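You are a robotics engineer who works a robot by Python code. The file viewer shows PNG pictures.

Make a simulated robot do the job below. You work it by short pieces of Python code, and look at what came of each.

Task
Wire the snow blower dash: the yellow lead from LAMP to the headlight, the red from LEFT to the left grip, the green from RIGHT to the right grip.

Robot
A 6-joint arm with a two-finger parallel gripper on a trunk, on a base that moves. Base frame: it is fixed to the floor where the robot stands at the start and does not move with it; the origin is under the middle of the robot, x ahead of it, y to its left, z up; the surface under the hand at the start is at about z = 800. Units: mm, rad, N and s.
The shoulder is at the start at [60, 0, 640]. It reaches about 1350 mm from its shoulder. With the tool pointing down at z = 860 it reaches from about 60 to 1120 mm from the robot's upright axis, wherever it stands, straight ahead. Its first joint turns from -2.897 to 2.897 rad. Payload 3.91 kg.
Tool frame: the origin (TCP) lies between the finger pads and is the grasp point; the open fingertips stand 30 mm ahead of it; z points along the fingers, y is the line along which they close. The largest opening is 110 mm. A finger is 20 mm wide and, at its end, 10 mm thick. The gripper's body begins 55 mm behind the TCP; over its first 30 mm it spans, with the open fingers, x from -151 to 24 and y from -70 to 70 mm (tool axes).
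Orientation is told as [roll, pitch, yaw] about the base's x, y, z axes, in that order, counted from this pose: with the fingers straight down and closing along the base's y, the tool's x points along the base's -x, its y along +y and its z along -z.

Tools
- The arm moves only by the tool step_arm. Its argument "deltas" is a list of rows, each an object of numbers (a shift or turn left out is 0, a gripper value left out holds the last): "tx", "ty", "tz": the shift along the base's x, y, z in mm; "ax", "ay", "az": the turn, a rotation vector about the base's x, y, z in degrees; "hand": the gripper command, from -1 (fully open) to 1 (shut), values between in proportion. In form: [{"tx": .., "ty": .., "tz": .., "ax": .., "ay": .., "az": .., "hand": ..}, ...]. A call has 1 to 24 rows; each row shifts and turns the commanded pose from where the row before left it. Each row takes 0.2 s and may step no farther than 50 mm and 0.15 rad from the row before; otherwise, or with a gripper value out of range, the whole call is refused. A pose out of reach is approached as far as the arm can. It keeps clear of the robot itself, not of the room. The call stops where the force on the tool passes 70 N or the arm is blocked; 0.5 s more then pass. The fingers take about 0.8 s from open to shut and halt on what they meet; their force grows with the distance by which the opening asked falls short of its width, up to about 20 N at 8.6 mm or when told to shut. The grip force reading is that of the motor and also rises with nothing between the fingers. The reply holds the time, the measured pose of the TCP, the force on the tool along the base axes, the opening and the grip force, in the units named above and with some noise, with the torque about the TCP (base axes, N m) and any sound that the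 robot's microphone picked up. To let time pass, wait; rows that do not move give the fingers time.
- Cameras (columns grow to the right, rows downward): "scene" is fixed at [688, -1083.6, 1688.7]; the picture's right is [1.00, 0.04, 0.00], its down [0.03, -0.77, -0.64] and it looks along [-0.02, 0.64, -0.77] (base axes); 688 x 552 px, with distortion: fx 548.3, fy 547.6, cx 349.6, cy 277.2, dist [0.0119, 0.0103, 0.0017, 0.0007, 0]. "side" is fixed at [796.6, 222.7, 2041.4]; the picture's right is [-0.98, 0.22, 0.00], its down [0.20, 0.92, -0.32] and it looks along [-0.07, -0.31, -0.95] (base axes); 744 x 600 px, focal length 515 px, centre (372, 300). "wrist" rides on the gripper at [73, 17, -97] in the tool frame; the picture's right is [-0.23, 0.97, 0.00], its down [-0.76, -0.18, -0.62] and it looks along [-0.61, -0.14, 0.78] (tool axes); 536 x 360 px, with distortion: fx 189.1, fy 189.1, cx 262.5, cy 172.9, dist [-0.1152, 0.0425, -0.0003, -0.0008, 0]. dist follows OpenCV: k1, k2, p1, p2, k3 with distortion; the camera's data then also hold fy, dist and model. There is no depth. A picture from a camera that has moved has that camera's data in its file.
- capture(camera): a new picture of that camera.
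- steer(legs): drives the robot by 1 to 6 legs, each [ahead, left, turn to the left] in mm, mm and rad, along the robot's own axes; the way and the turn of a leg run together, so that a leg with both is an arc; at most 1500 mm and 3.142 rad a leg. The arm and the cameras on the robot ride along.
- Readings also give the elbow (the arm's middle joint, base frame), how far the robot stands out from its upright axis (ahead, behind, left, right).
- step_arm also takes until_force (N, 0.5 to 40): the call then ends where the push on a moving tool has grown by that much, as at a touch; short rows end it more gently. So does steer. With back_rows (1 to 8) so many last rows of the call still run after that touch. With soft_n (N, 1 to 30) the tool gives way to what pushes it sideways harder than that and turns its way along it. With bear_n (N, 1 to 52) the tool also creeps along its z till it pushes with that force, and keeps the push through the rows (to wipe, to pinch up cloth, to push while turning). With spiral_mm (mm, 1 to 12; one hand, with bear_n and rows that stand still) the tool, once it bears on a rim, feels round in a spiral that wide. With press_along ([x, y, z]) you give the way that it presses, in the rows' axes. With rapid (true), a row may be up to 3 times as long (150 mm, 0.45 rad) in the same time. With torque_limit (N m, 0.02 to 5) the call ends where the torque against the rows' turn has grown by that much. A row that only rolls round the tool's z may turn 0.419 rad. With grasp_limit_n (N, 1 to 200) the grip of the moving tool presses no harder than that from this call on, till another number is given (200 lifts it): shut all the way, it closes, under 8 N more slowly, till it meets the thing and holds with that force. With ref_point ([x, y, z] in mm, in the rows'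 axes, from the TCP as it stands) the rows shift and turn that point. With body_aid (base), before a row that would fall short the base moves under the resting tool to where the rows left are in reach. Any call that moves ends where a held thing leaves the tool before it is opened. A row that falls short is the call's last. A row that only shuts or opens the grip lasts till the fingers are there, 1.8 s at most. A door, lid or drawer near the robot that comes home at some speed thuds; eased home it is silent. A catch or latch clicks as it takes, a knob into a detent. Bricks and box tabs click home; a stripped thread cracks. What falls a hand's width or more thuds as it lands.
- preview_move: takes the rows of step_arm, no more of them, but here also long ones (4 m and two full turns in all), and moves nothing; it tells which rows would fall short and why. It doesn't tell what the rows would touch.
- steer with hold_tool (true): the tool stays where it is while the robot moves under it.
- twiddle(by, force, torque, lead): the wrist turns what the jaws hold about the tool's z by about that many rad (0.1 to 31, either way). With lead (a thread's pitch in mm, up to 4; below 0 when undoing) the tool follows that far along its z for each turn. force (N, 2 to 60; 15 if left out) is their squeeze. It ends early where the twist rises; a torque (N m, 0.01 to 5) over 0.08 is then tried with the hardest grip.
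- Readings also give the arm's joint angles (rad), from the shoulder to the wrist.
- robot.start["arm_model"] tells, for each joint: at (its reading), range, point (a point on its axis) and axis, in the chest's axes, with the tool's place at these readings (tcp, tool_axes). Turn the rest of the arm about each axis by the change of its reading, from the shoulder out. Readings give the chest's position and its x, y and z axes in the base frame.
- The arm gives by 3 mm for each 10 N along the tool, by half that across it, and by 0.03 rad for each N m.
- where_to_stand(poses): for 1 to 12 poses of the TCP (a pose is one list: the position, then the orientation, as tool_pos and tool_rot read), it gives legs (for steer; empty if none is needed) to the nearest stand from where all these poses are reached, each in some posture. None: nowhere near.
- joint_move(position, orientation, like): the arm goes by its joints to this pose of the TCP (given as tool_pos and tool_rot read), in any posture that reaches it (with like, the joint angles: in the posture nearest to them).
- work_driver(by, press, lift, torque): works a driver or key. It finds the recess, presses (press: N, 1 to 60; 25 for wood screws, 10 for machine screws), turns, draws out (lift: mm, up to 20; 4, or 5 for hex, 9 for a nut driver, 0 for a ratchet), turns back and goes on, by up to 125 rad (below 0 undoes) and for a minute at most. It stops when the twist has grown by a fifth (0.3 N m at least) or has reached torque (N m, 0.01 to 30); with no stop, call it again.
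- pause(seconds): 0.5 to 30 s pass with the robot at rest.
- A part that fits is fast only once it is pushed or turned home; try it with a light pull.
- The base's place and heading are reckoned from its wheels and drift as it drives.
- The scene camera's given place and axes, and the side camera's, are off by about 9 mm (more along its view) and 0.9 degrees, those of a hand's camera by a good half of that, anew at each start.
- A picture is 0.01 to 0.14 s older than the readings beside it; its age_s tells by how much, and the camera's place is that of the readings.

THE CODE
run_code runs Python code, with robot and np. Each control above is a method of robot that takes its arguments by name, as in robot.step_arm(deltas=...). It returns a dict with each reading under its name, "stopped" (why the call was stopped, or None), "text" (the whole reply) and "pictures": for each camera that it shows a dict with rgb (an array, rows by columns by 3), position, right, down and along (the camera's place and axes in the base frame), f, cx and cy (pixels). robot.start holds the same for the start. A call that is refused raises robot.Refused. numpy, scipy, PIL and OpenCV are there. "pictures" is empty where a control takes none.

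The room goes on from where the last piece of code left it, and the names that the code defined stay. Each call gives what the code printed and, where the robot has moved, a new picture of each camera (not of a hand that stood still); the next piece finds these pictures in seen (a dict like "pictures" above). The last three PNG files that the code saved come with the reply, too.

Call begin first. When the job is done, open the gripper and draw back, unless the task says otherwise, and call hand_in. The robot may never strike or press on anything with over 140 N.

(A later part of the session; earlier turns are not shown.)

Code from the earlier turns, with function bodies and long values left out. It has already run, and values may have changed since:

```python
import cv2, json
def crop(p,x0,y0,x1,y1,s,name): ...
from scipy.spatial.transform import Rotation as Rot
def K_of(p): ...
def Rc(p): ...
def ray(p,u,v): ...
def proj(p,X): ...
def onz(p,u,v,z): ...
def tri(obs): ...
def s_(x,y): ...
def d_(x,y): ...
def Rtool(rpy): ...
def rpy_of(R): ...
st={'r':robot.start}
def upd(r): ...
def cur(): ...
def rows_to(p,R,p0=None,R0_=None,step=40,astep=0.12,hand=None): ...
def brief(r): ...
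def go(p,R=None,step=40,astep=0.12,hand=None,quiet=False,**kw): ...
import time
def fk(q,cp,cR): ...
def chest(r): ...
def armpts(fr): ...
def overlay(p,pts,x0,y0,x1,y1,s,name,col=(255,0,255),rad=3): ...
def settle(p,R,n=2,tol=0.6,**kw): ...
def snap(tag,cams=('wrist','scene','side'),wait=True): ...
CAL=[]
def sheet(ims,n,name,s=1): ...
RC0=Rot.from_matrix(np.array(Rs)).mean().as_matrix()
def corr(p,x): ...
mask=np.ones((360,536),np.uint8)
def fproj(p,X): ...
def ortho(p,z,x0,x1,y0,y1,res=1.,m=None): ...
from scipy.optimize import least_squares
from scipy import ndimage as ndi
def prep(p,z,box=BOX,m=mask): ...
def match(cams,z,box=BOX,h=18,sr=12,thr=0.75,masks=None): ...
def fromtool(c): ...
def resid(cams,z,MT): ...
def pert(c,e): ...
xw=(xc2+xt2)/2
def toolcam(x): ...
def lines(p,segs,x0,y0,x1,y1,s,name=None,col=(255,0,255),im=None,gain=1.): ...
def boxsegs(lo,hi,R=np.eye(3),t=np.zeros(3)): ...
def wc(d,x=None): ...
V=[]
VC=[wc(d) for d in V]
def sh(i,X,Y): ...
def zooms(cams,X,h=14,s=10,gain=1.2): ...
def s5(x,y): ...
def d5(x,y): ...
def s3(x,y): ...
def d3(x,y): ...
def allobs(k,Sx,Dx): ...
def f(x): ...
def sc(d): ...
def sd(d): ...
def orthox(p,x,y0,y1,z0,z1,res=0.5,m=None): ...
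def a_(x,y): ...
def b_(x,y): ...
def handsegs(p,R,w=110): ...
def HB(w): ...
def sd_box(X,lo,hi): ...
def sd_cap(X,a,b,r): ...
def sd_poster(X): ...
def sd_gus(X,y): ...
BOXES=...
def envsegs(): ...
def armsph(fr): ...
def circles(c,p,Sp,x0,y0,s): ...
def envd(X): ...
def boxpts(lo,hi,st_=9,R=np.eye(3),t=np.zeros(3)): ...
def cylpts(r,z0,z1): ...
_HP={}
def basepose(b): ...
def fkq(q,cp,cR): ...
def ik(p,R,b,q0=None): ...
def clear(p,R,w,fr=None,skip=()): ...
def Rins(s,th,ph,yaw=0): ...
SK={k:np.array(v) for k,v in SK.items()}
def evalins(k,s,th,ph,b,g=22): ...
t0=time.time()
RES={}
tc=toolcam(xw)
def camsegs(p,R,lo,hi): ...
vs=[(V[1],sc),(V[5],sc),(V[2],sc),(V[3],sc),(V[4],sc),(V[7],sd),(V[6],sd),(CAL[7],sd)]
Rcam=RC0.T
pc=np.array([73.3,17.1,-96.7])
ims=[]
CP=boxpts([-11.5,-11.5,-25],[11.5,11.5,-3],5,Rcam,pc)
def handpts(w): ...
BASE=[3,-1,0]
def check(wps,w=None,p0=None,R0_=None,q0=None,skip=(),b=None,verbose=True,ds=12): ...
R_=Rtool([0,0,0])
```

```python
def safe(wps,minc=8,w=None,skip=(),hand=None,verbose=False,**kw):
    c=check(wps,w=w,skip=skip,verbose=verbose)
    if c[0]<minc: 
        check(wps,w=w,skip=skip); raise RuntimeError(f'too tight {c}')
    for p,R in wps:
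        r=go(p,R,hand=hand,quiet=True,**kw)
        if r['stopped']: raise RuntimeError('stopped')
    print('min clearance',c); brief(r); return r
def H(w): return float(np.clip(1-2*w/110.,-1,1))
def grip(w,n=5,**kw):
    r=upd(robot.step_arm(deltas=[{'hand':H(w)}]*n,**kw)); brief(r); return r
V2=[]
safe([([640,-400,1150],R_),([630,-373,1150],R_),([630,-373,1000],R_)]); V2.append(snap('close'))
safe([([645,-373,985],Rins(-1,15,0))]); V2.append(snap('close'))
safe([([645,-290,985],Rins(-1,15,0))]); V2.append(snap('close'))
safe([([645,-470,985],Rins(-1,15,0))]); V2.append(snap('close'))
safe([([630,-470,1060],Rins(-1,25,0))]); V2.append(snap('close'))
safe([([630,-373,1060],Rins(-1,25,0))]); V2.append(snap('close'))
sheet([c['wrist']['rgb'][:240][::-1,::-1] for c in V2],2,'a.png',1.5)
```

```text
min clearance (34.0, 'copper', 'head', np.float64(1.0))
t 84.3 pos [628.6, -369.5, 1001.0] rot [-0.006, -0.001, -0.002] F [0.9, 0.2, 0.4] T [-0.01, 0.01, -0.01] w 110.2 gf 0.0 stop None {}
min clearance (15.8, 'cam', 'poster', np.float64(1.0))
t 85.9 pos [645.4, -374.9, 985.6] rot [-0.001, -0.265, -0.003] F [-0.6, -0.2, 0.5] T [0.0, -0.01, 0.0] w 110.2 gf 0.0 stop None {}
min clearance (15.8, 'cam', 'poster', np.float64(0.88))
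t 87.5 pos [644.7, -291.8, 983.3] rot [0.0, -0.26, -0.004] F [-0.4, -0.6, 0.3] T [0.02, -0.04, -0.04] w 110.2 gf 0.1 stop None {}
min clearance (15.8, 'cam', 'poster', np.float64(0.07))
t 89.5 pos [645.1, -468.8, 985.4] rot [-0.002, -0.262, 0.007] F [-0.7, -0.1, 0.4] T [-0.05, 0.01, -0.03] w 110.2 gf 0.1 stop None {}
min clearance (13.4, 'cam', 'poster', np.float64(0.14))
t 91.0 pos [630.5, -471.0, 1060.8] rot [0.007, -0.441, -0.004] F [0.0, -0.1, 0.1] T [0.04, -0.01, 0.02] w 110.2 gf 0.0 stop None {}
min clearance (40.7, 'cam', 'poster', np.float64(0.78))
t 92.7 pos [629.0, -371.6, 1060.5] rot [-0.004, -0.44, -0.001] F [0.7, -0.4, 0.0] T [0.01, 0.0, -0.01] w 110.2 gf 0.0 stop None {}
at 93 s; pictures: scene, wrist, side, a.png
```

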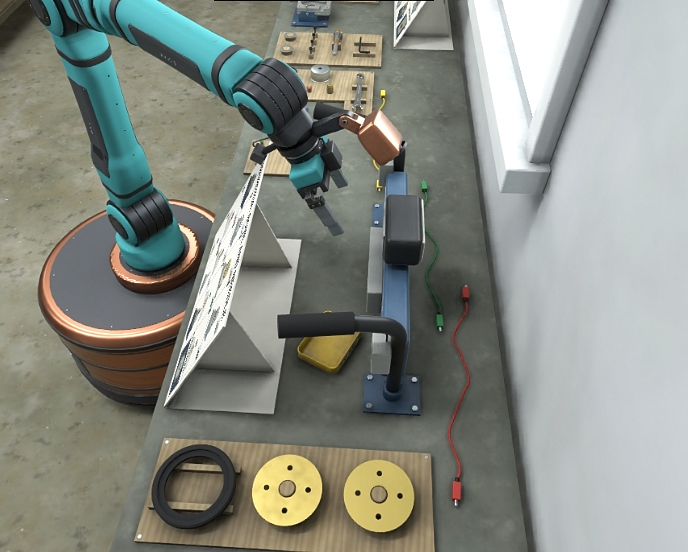

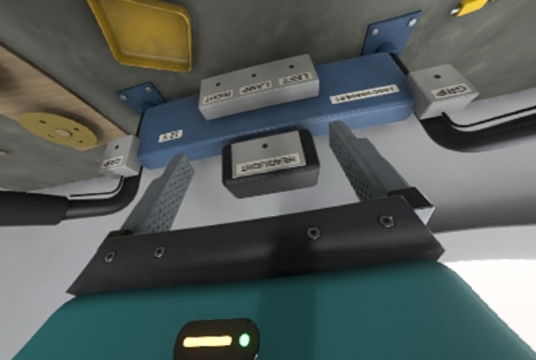

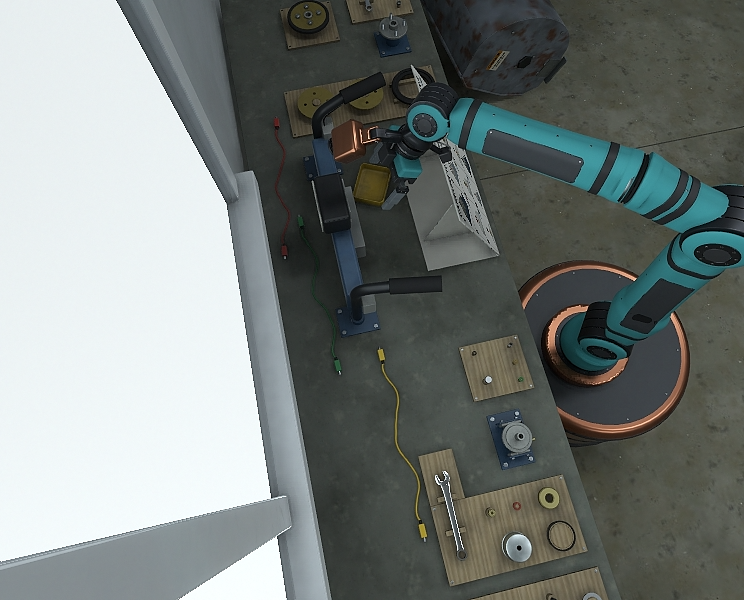

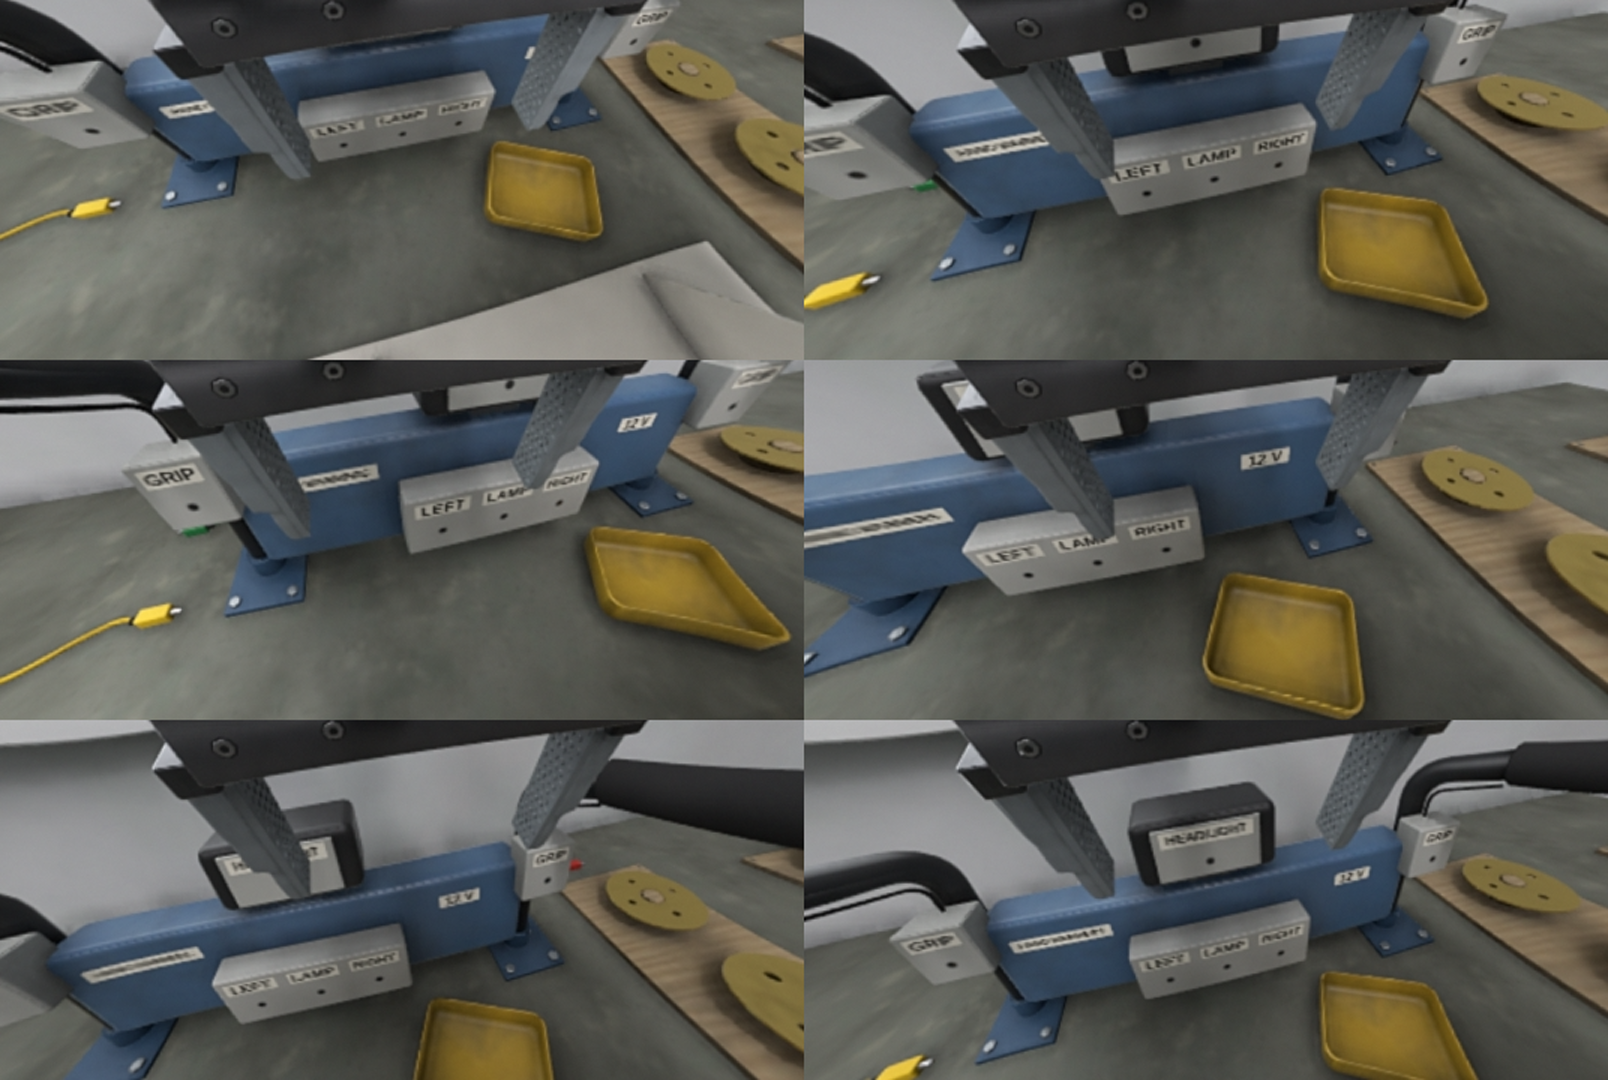

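```python
def blob(p,X,sr=4,dark=True,sig=1.3):
    u,v=fproj(p,np.array(X,float)); ui,vi=int(round(u)),int(round(v)); h=sr+6
    if not(h<ui<p['rgb'].shape[1]-h-1 and h<vi<p['rgb'].shape[0]-h-1): return None
    g=p['rgb'][vi-h:vi+h+1,ui-h:ui+h+1].astype(np.float32).mean(2)
    bg=cv2.medianBlur(g.astype(np.uint8),11).astype(np.float32); e=(bg-g) if dark else (g-bg)
    es=cv2.GaussianBlur(e,(0,0),sig); k=np.unravel_index(es[6:-6,6:-6].argmax(),(2*sr+1,)*2); a,b=k[0]+6,k[1]+6
    wv=np.maximum(e[a-4:a+5,b-4:b+5]-0.25*e[a-1:a+2,b-1:b+2].max(),0); lab,_=ndi.label(wv>0); wv=wv*(lab==lab[4,4])
    if wv.sum()==0: return None
    yy,xx=np.mgrid[-4:5,-4:5]
    return ui-h+b+(wv*xx).sum()/wv.sum(),vi-h+a+(wv*yy).sum()/wv.sum(),float(es[a,b]/bg[a,b])
def vis(p,X,m=mask):
    u,v=fproj(p,np.array(X,float)); return 0<=u<535 and 0<=v<359 and m[int(v),int(u)]>0
VV=[wc(d) for d in V2]+[VC[i] for i in(0,1,2,5)]
OB=[]
for k in SK:
    for i,p in enumerate(VV):
        if vis(p,SK[k]):
            b=blob(p,SK[k],3)
            if b and b[2]>0.13: OB.append((k,i,b[0],b[1]))
ks=list(SK)
def f(x):
    X=x[:18].reshape(6,3);E=x[18:].reshape(-1,6);C=[pert(c,e) for c,e in zip(VV,E)]
    return np.r_[np.concatenate([(fproj(C[i],X[ks.index(k)])-[u,v])/0.2 for k,i,u,v in OB]),(E/[.7,.7,1,.0015,.0015,.0015]).ravel()]
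s=least_squares(f,np.r_[np.array([SK[k] for k in ks]).ravel(),np.zeros(6*len(VV))],loss='soft_l1',x_scale=np.r_[np.ones(18),[1,1,1,.002,.002,.002]*len(VV)])
for k,X in zip(ks,s.x[:18].reshape(6,3)): print(k,X.round(2),sum(o[0]==k for o in OB)); SK[k]=X.copy()
print(np.round(s.fun[:2*len(OB)]*0.2,1)); E=s.x[18:].reshape(-1,6); print(E*[1,1,1,1e3,1e3,1e3])
VV=[pert(c,e) for c,e in zip(VV,E)]
lines(VV[5],envsegs(),90,0,490,210,4,'a.png'); lines(VV[1],envsegs(),90,20,536,230,3.5,'b.png'); lines(VV[4],envsegs(),90,0,490,210,4,'c.png')
```

```text
LEFT [ 694.82 -317.81  868.95] 7
LAMP [ 694.66 -372.92  868.58] 8
RIGHT [ 694.32 -428.02  868.55] 7
HEAD [ 717.29 -373.04  979.21] 4
GL [ 707.74 -144.56  932.46] 7
GR [ 705.45 -601.69  931.06] 6
[ 0.  -0.   0.1 -0.  -0.  -0.   0.   0.  -0.  -0.  -0.1  0.  -0.   0.1
  0.1 -0.  -0.   0.  -0.  -0.  -0.   0.  -0.   0.   0.  -0.1 -0.1  0.2
  0.1 -0.  -0.   0.   0.   0.   0.   0.  -0.  -0.   0.   0.   0.  -0.1
 -0.   0.   0.   0.1  0.  -0.1 -0.1 -0.  -0.   0.  -0.  -0.  -0.  -0.
  0.   0.1  0.   0.  -0.1 -0.1  0.1 -0.   0.1 -0.  -0.   0.  -0.  -0.
  0.  -0.   0.  -0.   0.   0.  -0.  -0. ]
[[ 0.146  0.027  0.257 -0.949 -0.197 -0.018]
 [ 0.811 -0.077 -0.558 -0.596 -0.211 -0.576]
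 [ 0.26   0.086  0.724  1.093 -0.214  0.146]
 [-0.057 -0.154 -0.128 -0.016  0.09  -0.229]
 [ 0.061  0.095 -0.372  0.05   0.075  0.161]
 [-0.266  0.131  0.185  0.312  0.428  0.004]
 [-4.589 -0.423 -0.985 -0.519  2.231 -0.331]
 [ 0.039 -0.058  1.031 -0.162 -0.632  0.326]
 [-0.002 -0.078 -0.431  0.05   0.057 -0.527]
 [-0.018  0.468  0.345  0.616 -0.065  0.317]]
at 93 s; pictures: a.png, b.png, c.png
```

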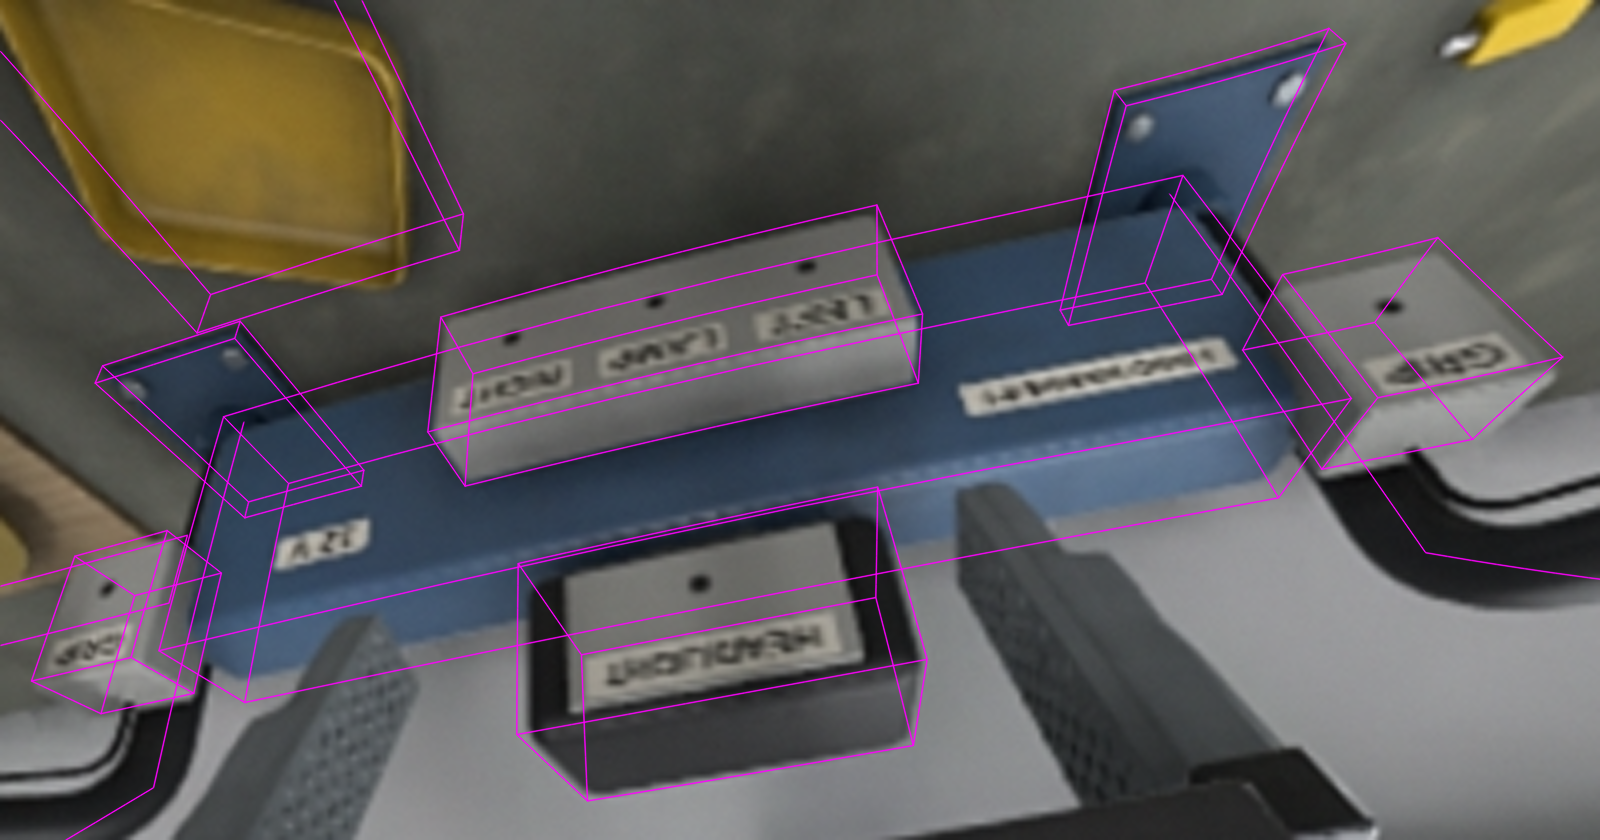

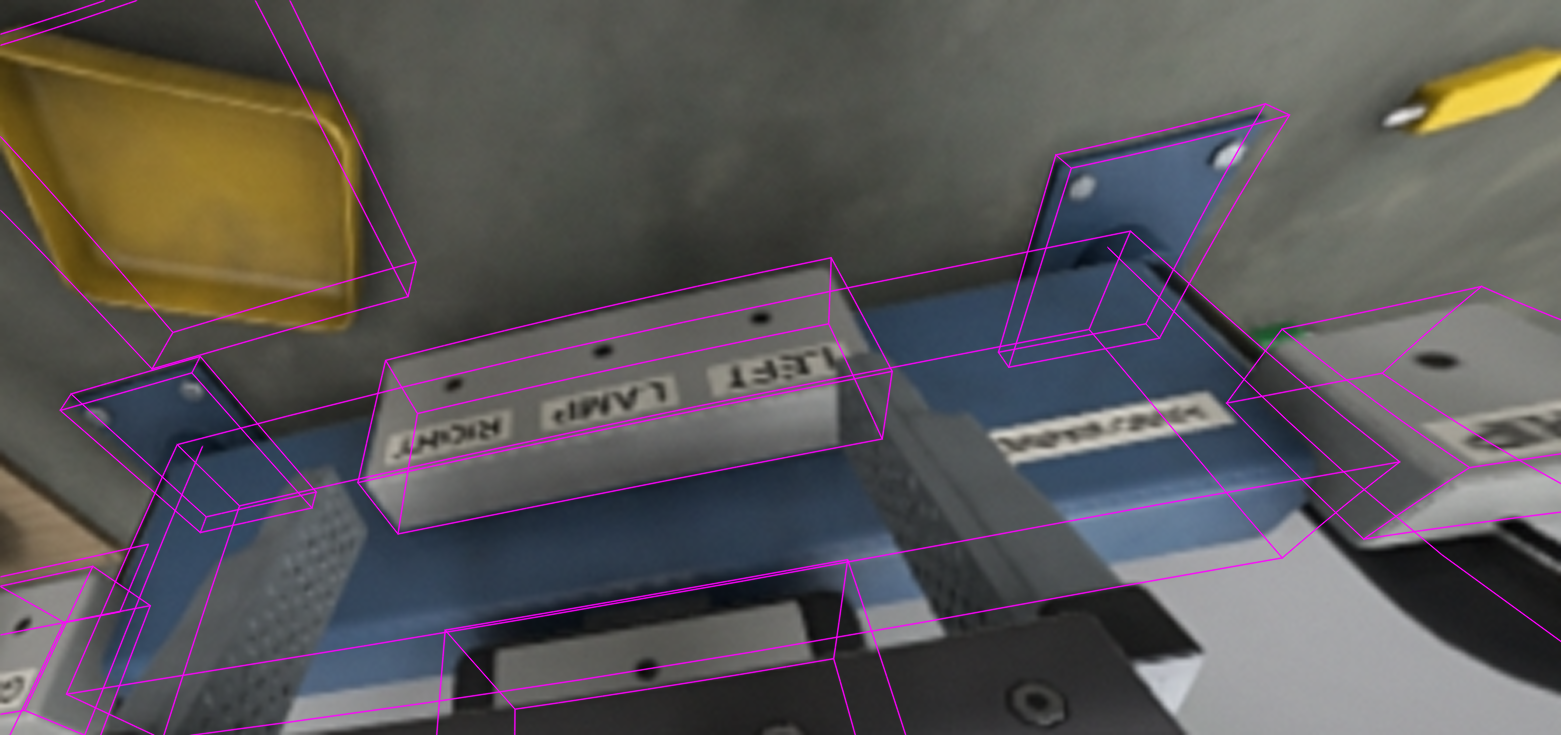

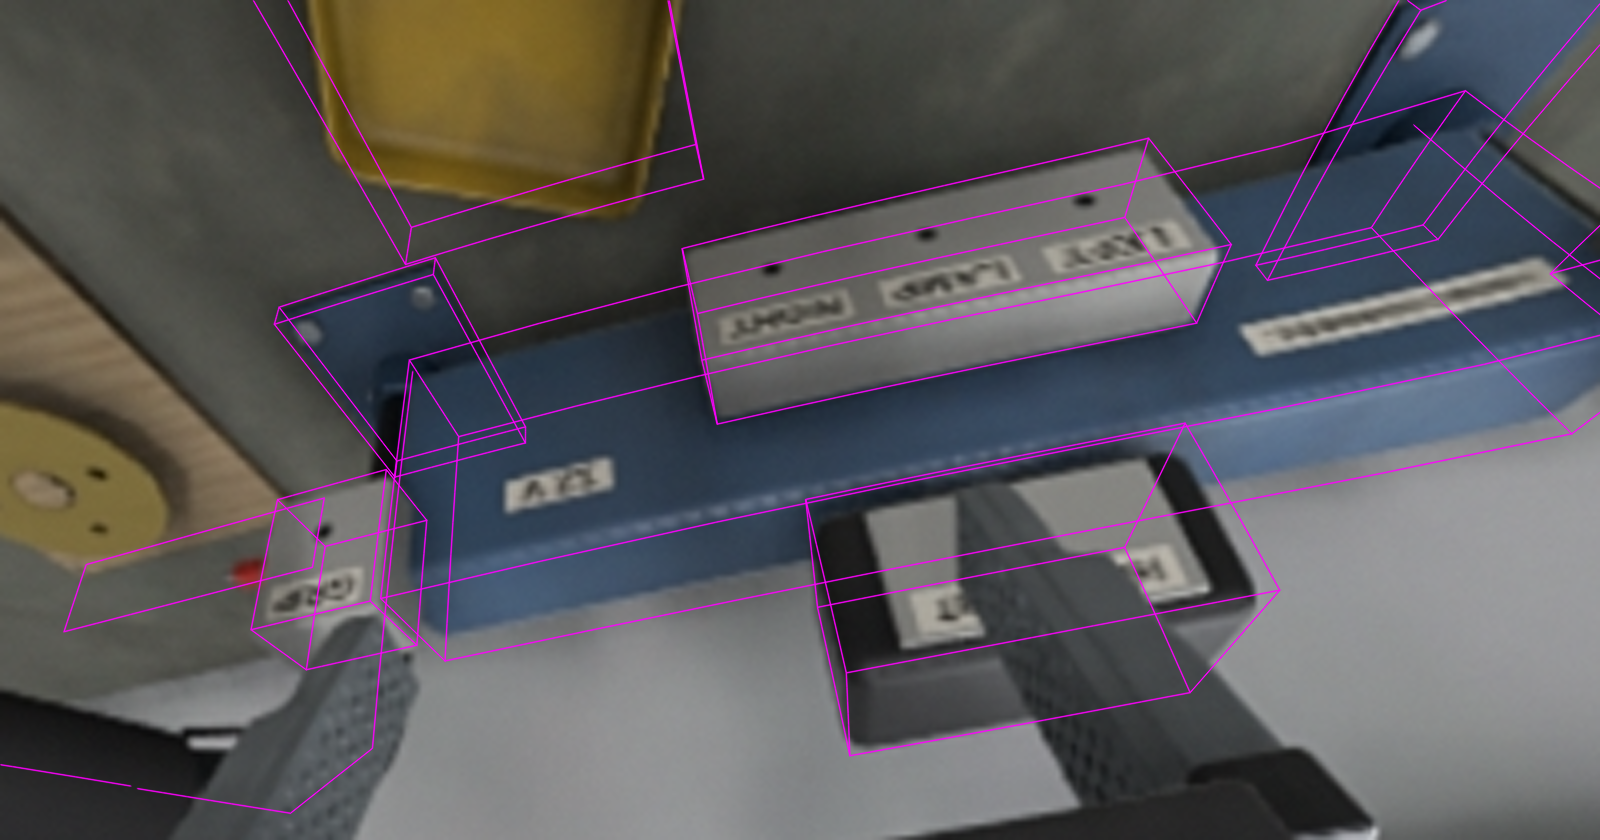

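```python
BOXES['dash']=([721.5,-586,836],[769,-160,947]);BOXES['head']=([720,-433,963],[784,-313,1019]);BOXES['plate']=([717,-418,968],[721,-328,1015]);BOXES['stalk']=([730,-395,940],[765,-351,965]);BOXES['box']=([694,-457,847],[722,-289,908])
BOXES['gboxL']=([707,-167,912],[736,-122,968]);BOXES['gboxR']=([705,-624,911],[734,-579,967])
sg=sum([boxsegs(*BOXES[k]) for k in('dash','head','plate','box','gboxL','gboxR')],[])
a=lines(VV[5],sg,90,30,490,210,4); b=lines(VV[2],sg,90,50,490,230,4); c=lines(VV[7],sg,90,60,490,240,4)
sheet([a,b,c],1,'a.png')
Ry=lambda s,th,yaw,ph=0: Rins(s,th,ph,np.radians(yaw))
safe([([630,-373,1150],R_),([680,60,1150],R_),([715,40,1000],Ry(-1,0,-90)),([715,10,880],Ry(-1,-10,-60))]) if False else None
safe([([630,-373,1150],R_),([680,60,1150],R_),([690,40,960],R_),([760,-10,890],R_)][:3])
d=snap('yel'); 
```

```text
min clearance (56.1, 'copper', 'sill', np.float64(1.0))
t 99.5 pos [689.2, 37.6, 961.7] rot [0.001, -0.002, -0.006] F [0.4, -0.4, -0.5] T [0.03, -0.01, 0.0] w 110.2 gf 0.2 stop None {}
at 100 s; pictures: scene, wrist, side
```

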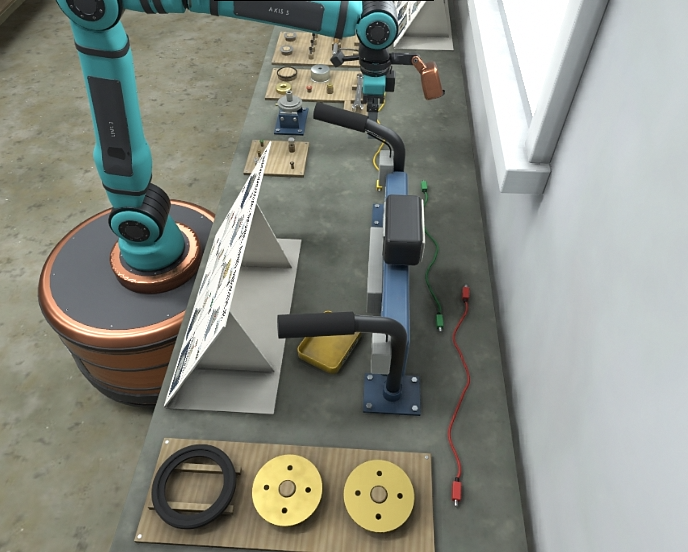

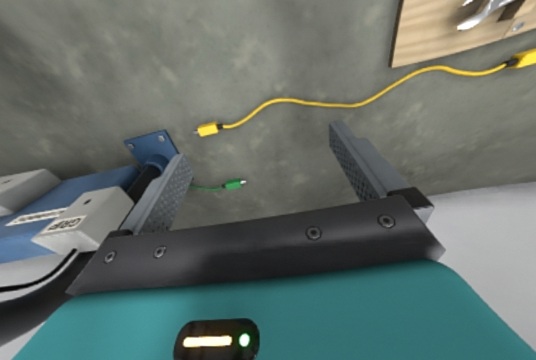

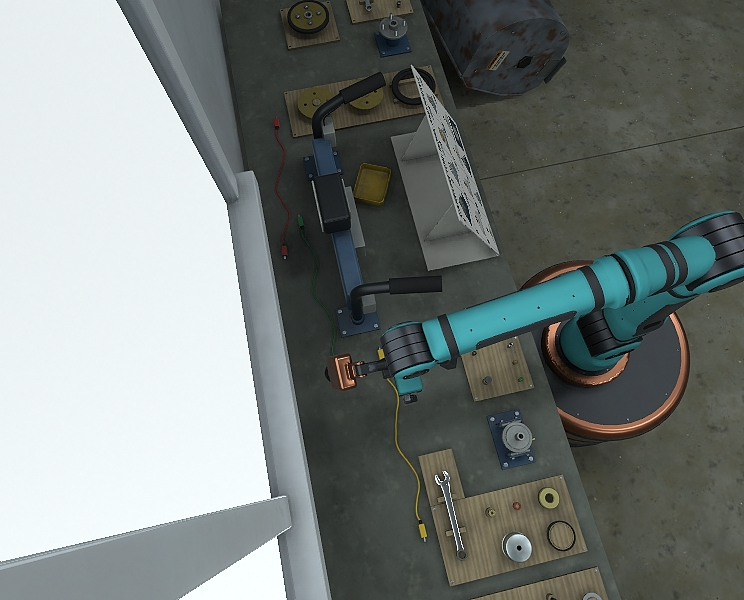

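View /workdir/runs/start0/a.png

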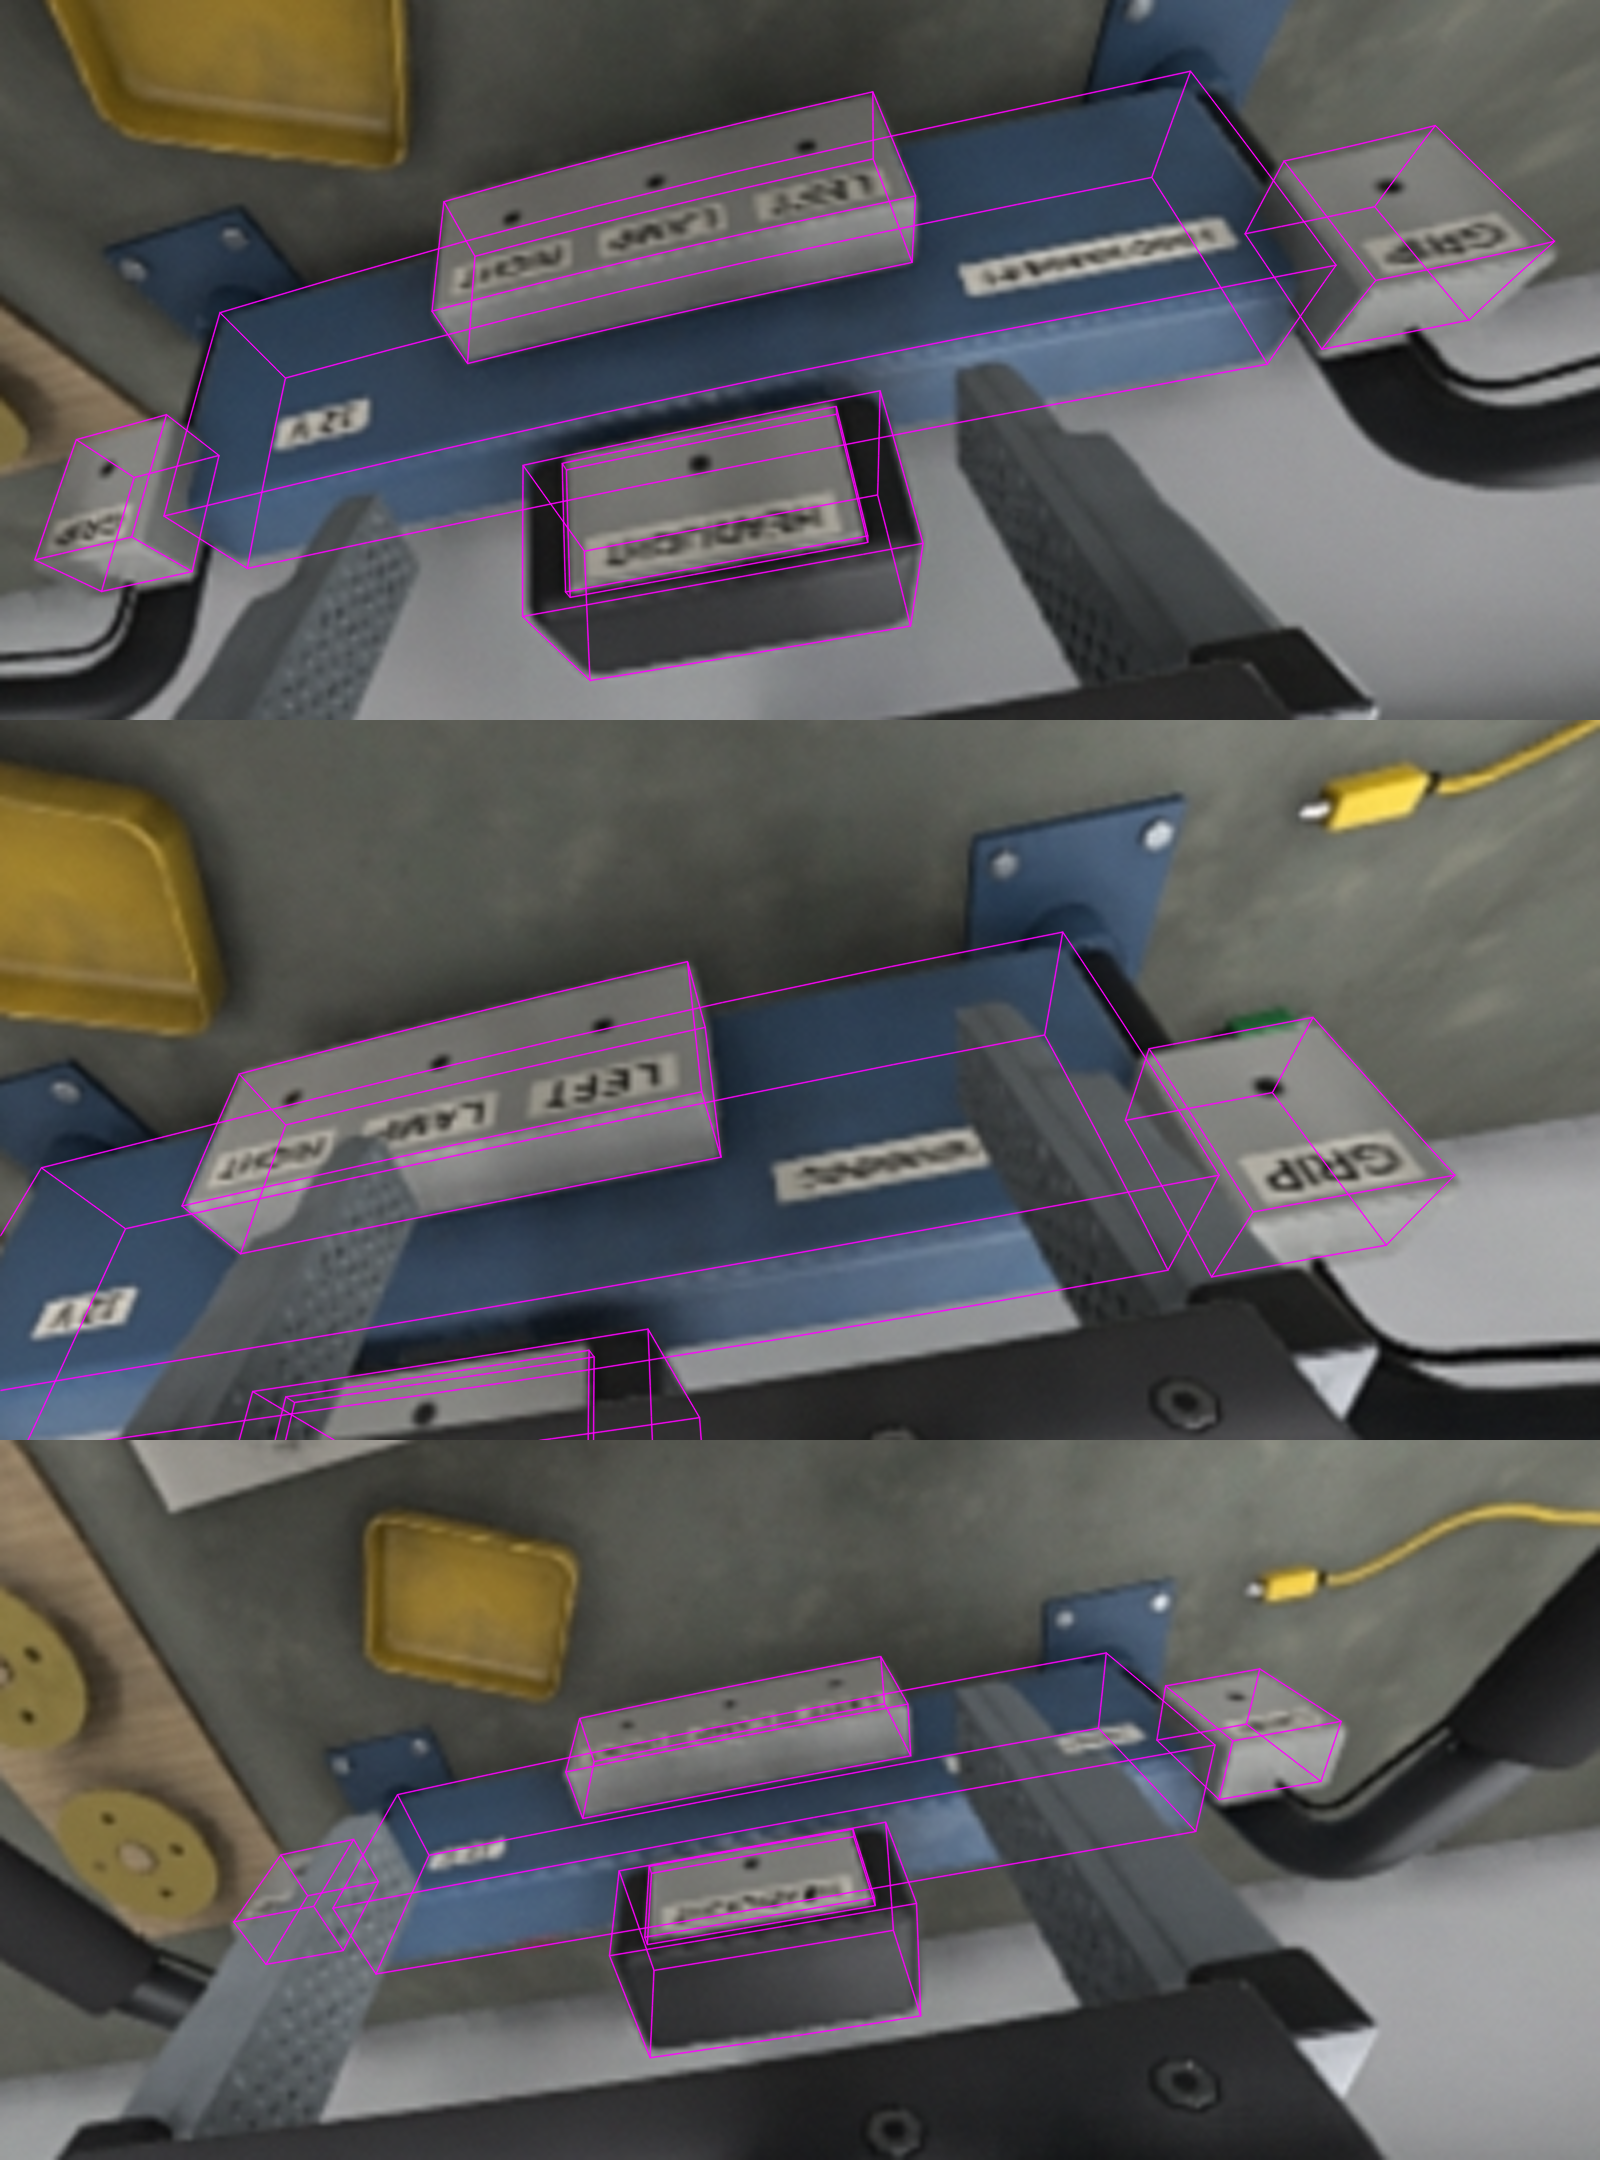

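```python
PV=[]
safe([([715,30,900],R_),([735,-10,850],R_)]); PV.append(snap('plug',cams=('wrist',)))
safe([([715,25,880],R_),([712,25,870],Rtool([0,0,np.pi/2])),([712,25,850],Rtool([0,0,np.pi/2]))]); PV.append(snap('plug',cams=('wrist',)))
safe([([712,-20,850],Rtool([0,0,np.pi/2]))]) if check([([712,-20,850],Rtool([0,0,np.pi/2]))])[0]>8 else None
PV.append(snap('plug',cams=('wrist',)))
PC=[wc(d) for d in PV]
sheet(zooms(PC,[712,-40,809],h=40,s=6),3,'b.png')
```

```text
min clearance (18.0, 'finger', 'table', np.float64(1.0))
t 101.9 pos [735.0, -8.8, 852.1] rot [0.002, -0.001, 0.003] F [-0.1, -0.3, 0.1] T [0.0, 0.01, -0.01] w 110.2 gf 0.1 stop None {}
min clearance (18.0, 'finger', 'table', np.float64(1.0))
t 107.3 pos [714.0, 25.1, 850.8] rot [0.0, 0.001, 1.571] F [0.4, -0.2, 0.0] T [0.03, -0.02, -0.02] w 110.2 gf 0.1 stop None {}
leg 0 [712. -20. 850.] (6.8, 'cam', 'gboxL', np.float64(1.0)) q [ 0.03  0.14  0.    1.82 -0.    1.18 -1.6 ]
at 108 s; pictures: scene, wrist, side, b.png
```

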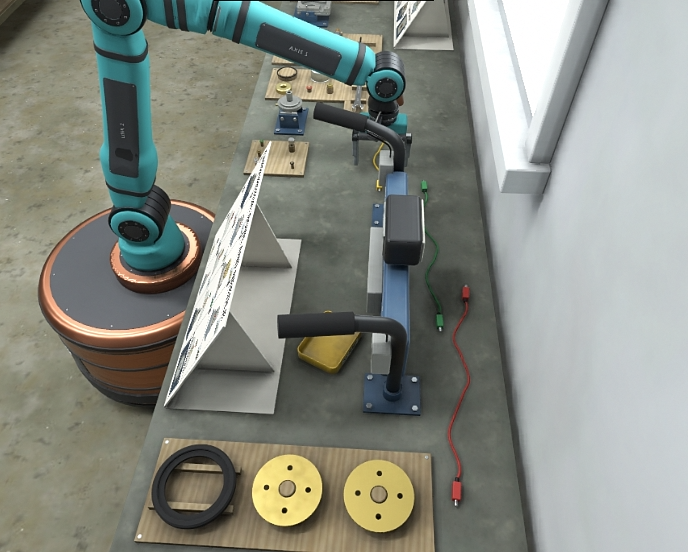

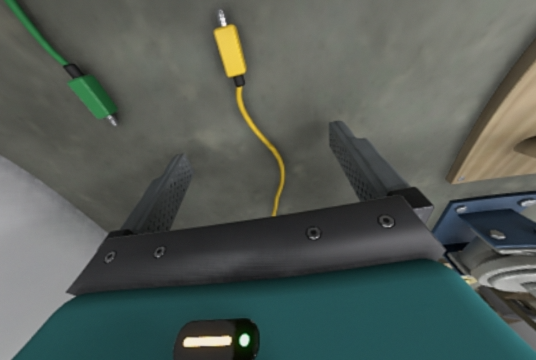

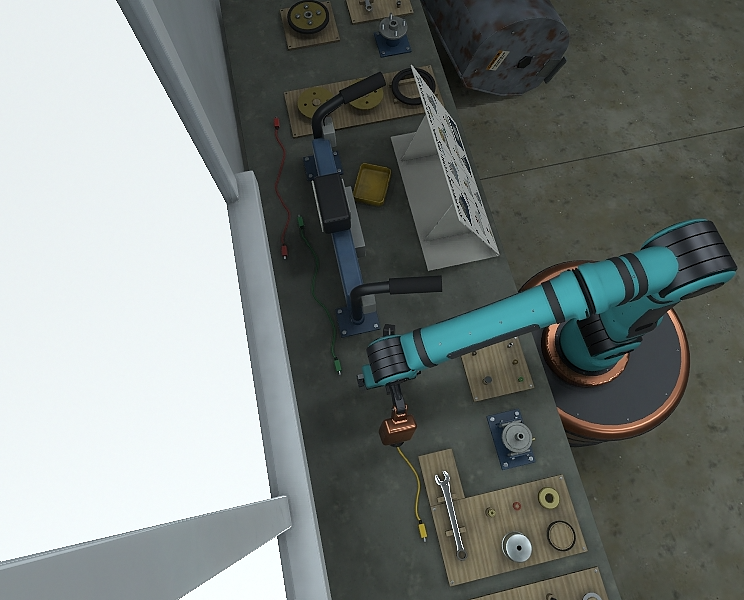

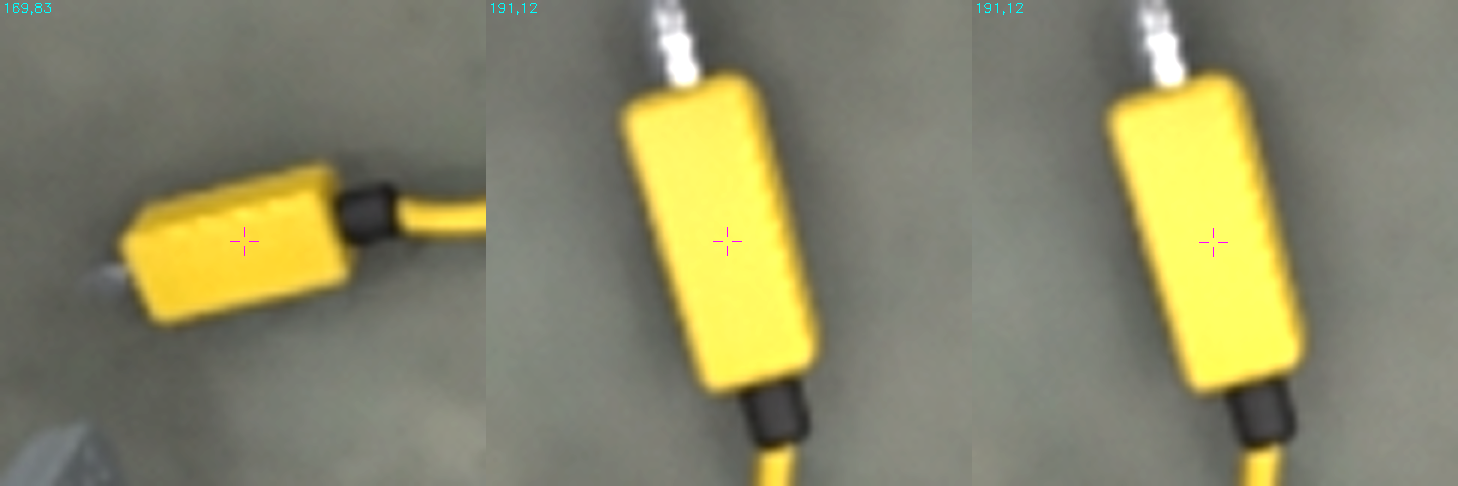

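```python
from scipy.spatial import ConvexHull
import itertools
BOXES['dash']=([723,-586,836],[769,-160,951])
def colmask(rgb,col):
    f=rgb.astype(np.float32)+4; r,g,b=f[...,0],f[...,1],f[...,2]
    if col=='y': return (np.minimum(r,g)-b)
    if col=='r': return (r-np.maximum(g,b))
    if col=='g': return (g-np.maximum(r,b))
def softmask(rgb,col):
    c=colmask(rgb,col); t={'y':(20,60),'r':(12,50),'g':(6,30)}[col]
    mx=np.maximum(ndi.maximum_filter(c,5)*0.85,t[1]); return np.clip((c-t[0]*0.5)/(mx-t[0]*0.5),0,1)
SG=np.array(list(itertools.product((-1,1),repeat=3)),float)
def boxV(c,R,dim,bev=0.9):
    h=np.array(dim)/2; V=np.vstack([SG*(h-bev*(1-np.eye(3)[i])) for i in range(3)]); return V@R.T+c
def sil(p,V,U):
    uv=fproj(p,V); eq=ConvexHull(uv).equations; return (U@eq[:,:2].T+eq[:,2]).max(1)
def plugR(yaw,pitch=0,roll=0): return Rot.from_euler('ZYX',[yaw,pitch,roll]).as_matrix()
def plugsegs(c,R,dim):
    L=dim[0]/2; return boxsegs(-np.array(dim)/2,np.array(dim)/2,R,c)+boxsegs([L,-2.5,-2.5],[L+PIN,2.5,2.5],R,c)
PIN=10
def fitsil(cams,col,mk,x0,prior=None,masks=None,band=4):
    x=np.array(x0,float); SM=[softmask(p['rgb'],col) for p in cams]
    for it,(bd,sg) in enumerate(((band*2.5,1.5),(band,0.8),(3,0.55))):
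        ROI=[]
        for i,p in enumerate(cams):
            V=boxV(*mk(x)); uv=fproj(p,V); lo=np.maximum(np.floor(uv.min(0)-bd),0).astype(int); hi=np.minimum(np.ceil(uv.max(0)+bd),np.array(p['rgb'].shape[1::-1])-1).astype(int)
            U=np.stack(np.meshgrid(np.arange(lo[0],hi[0]+1),np.arange(lo[1],hi[1]+1)),-1).reshape(-1,2)
            k=abs(sil(p,V,U))<bd
            if masks is not None and masks[i] is not None: k&=masks[i][U[:,1],U[:,0]]>0
            U=U[k]; ROI.append((U,cv2.GaussianBlur(SM[i],(0,0),sg)[U[:,1],U[:,0]] if it==0 else SM[i][U[:,1],U[:,0]]))
        def f(x):
            V=boxV(*mk(x)); o=[1/(1+np.exp(np.clip(sil(p,V,U)/sg,-30,30)))-m for p,(U,m) in zip(cams,ROI)]
            return np.concatenate(o+([prior(x)] if prior else []))
        s=least_squares(f,x,loss='soft_l1',f_scale=0.3,diff_step=None,x_scale='jac'); x=s.x
    return x,float(np.sqrt(np.mean(s.fun**2)))
def showplug(cams,c,R,dim,name,h=45,s=6,gain=1.):
    o=[]
    for p in cams:
        u,v=np.round(fproj(p,c)).astype(int); u=int(np.clip(u,h,p['rgb'].shape[1]-h)); v=int(np.clip(v,h,p['rgb'].shape[0]-h))
        o.append(lines(p,plugsegs(c,R,dim),u-h,v-h,u+h,v+h,s,gain=gain))
    sheet(o,min(3,len(o)),name)
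cams=PC[:2]+[VV[2],VV[0],wc(CAL[2])]
mk=lambda x:(x[:3],plugR(x[3]),x[4:7])
x,e=fitsil(cams,'y',mk,[712,-40,809,-np.pi/2,28,13,13]); print(x,e)
showplug(cams,*mk(x),'a.png')
```

```text
[712.183 -40.322 809.049  -1.577  26.614  12.775  10.272] 0.17801198759590134
at 108 s; pictures: a.png
```

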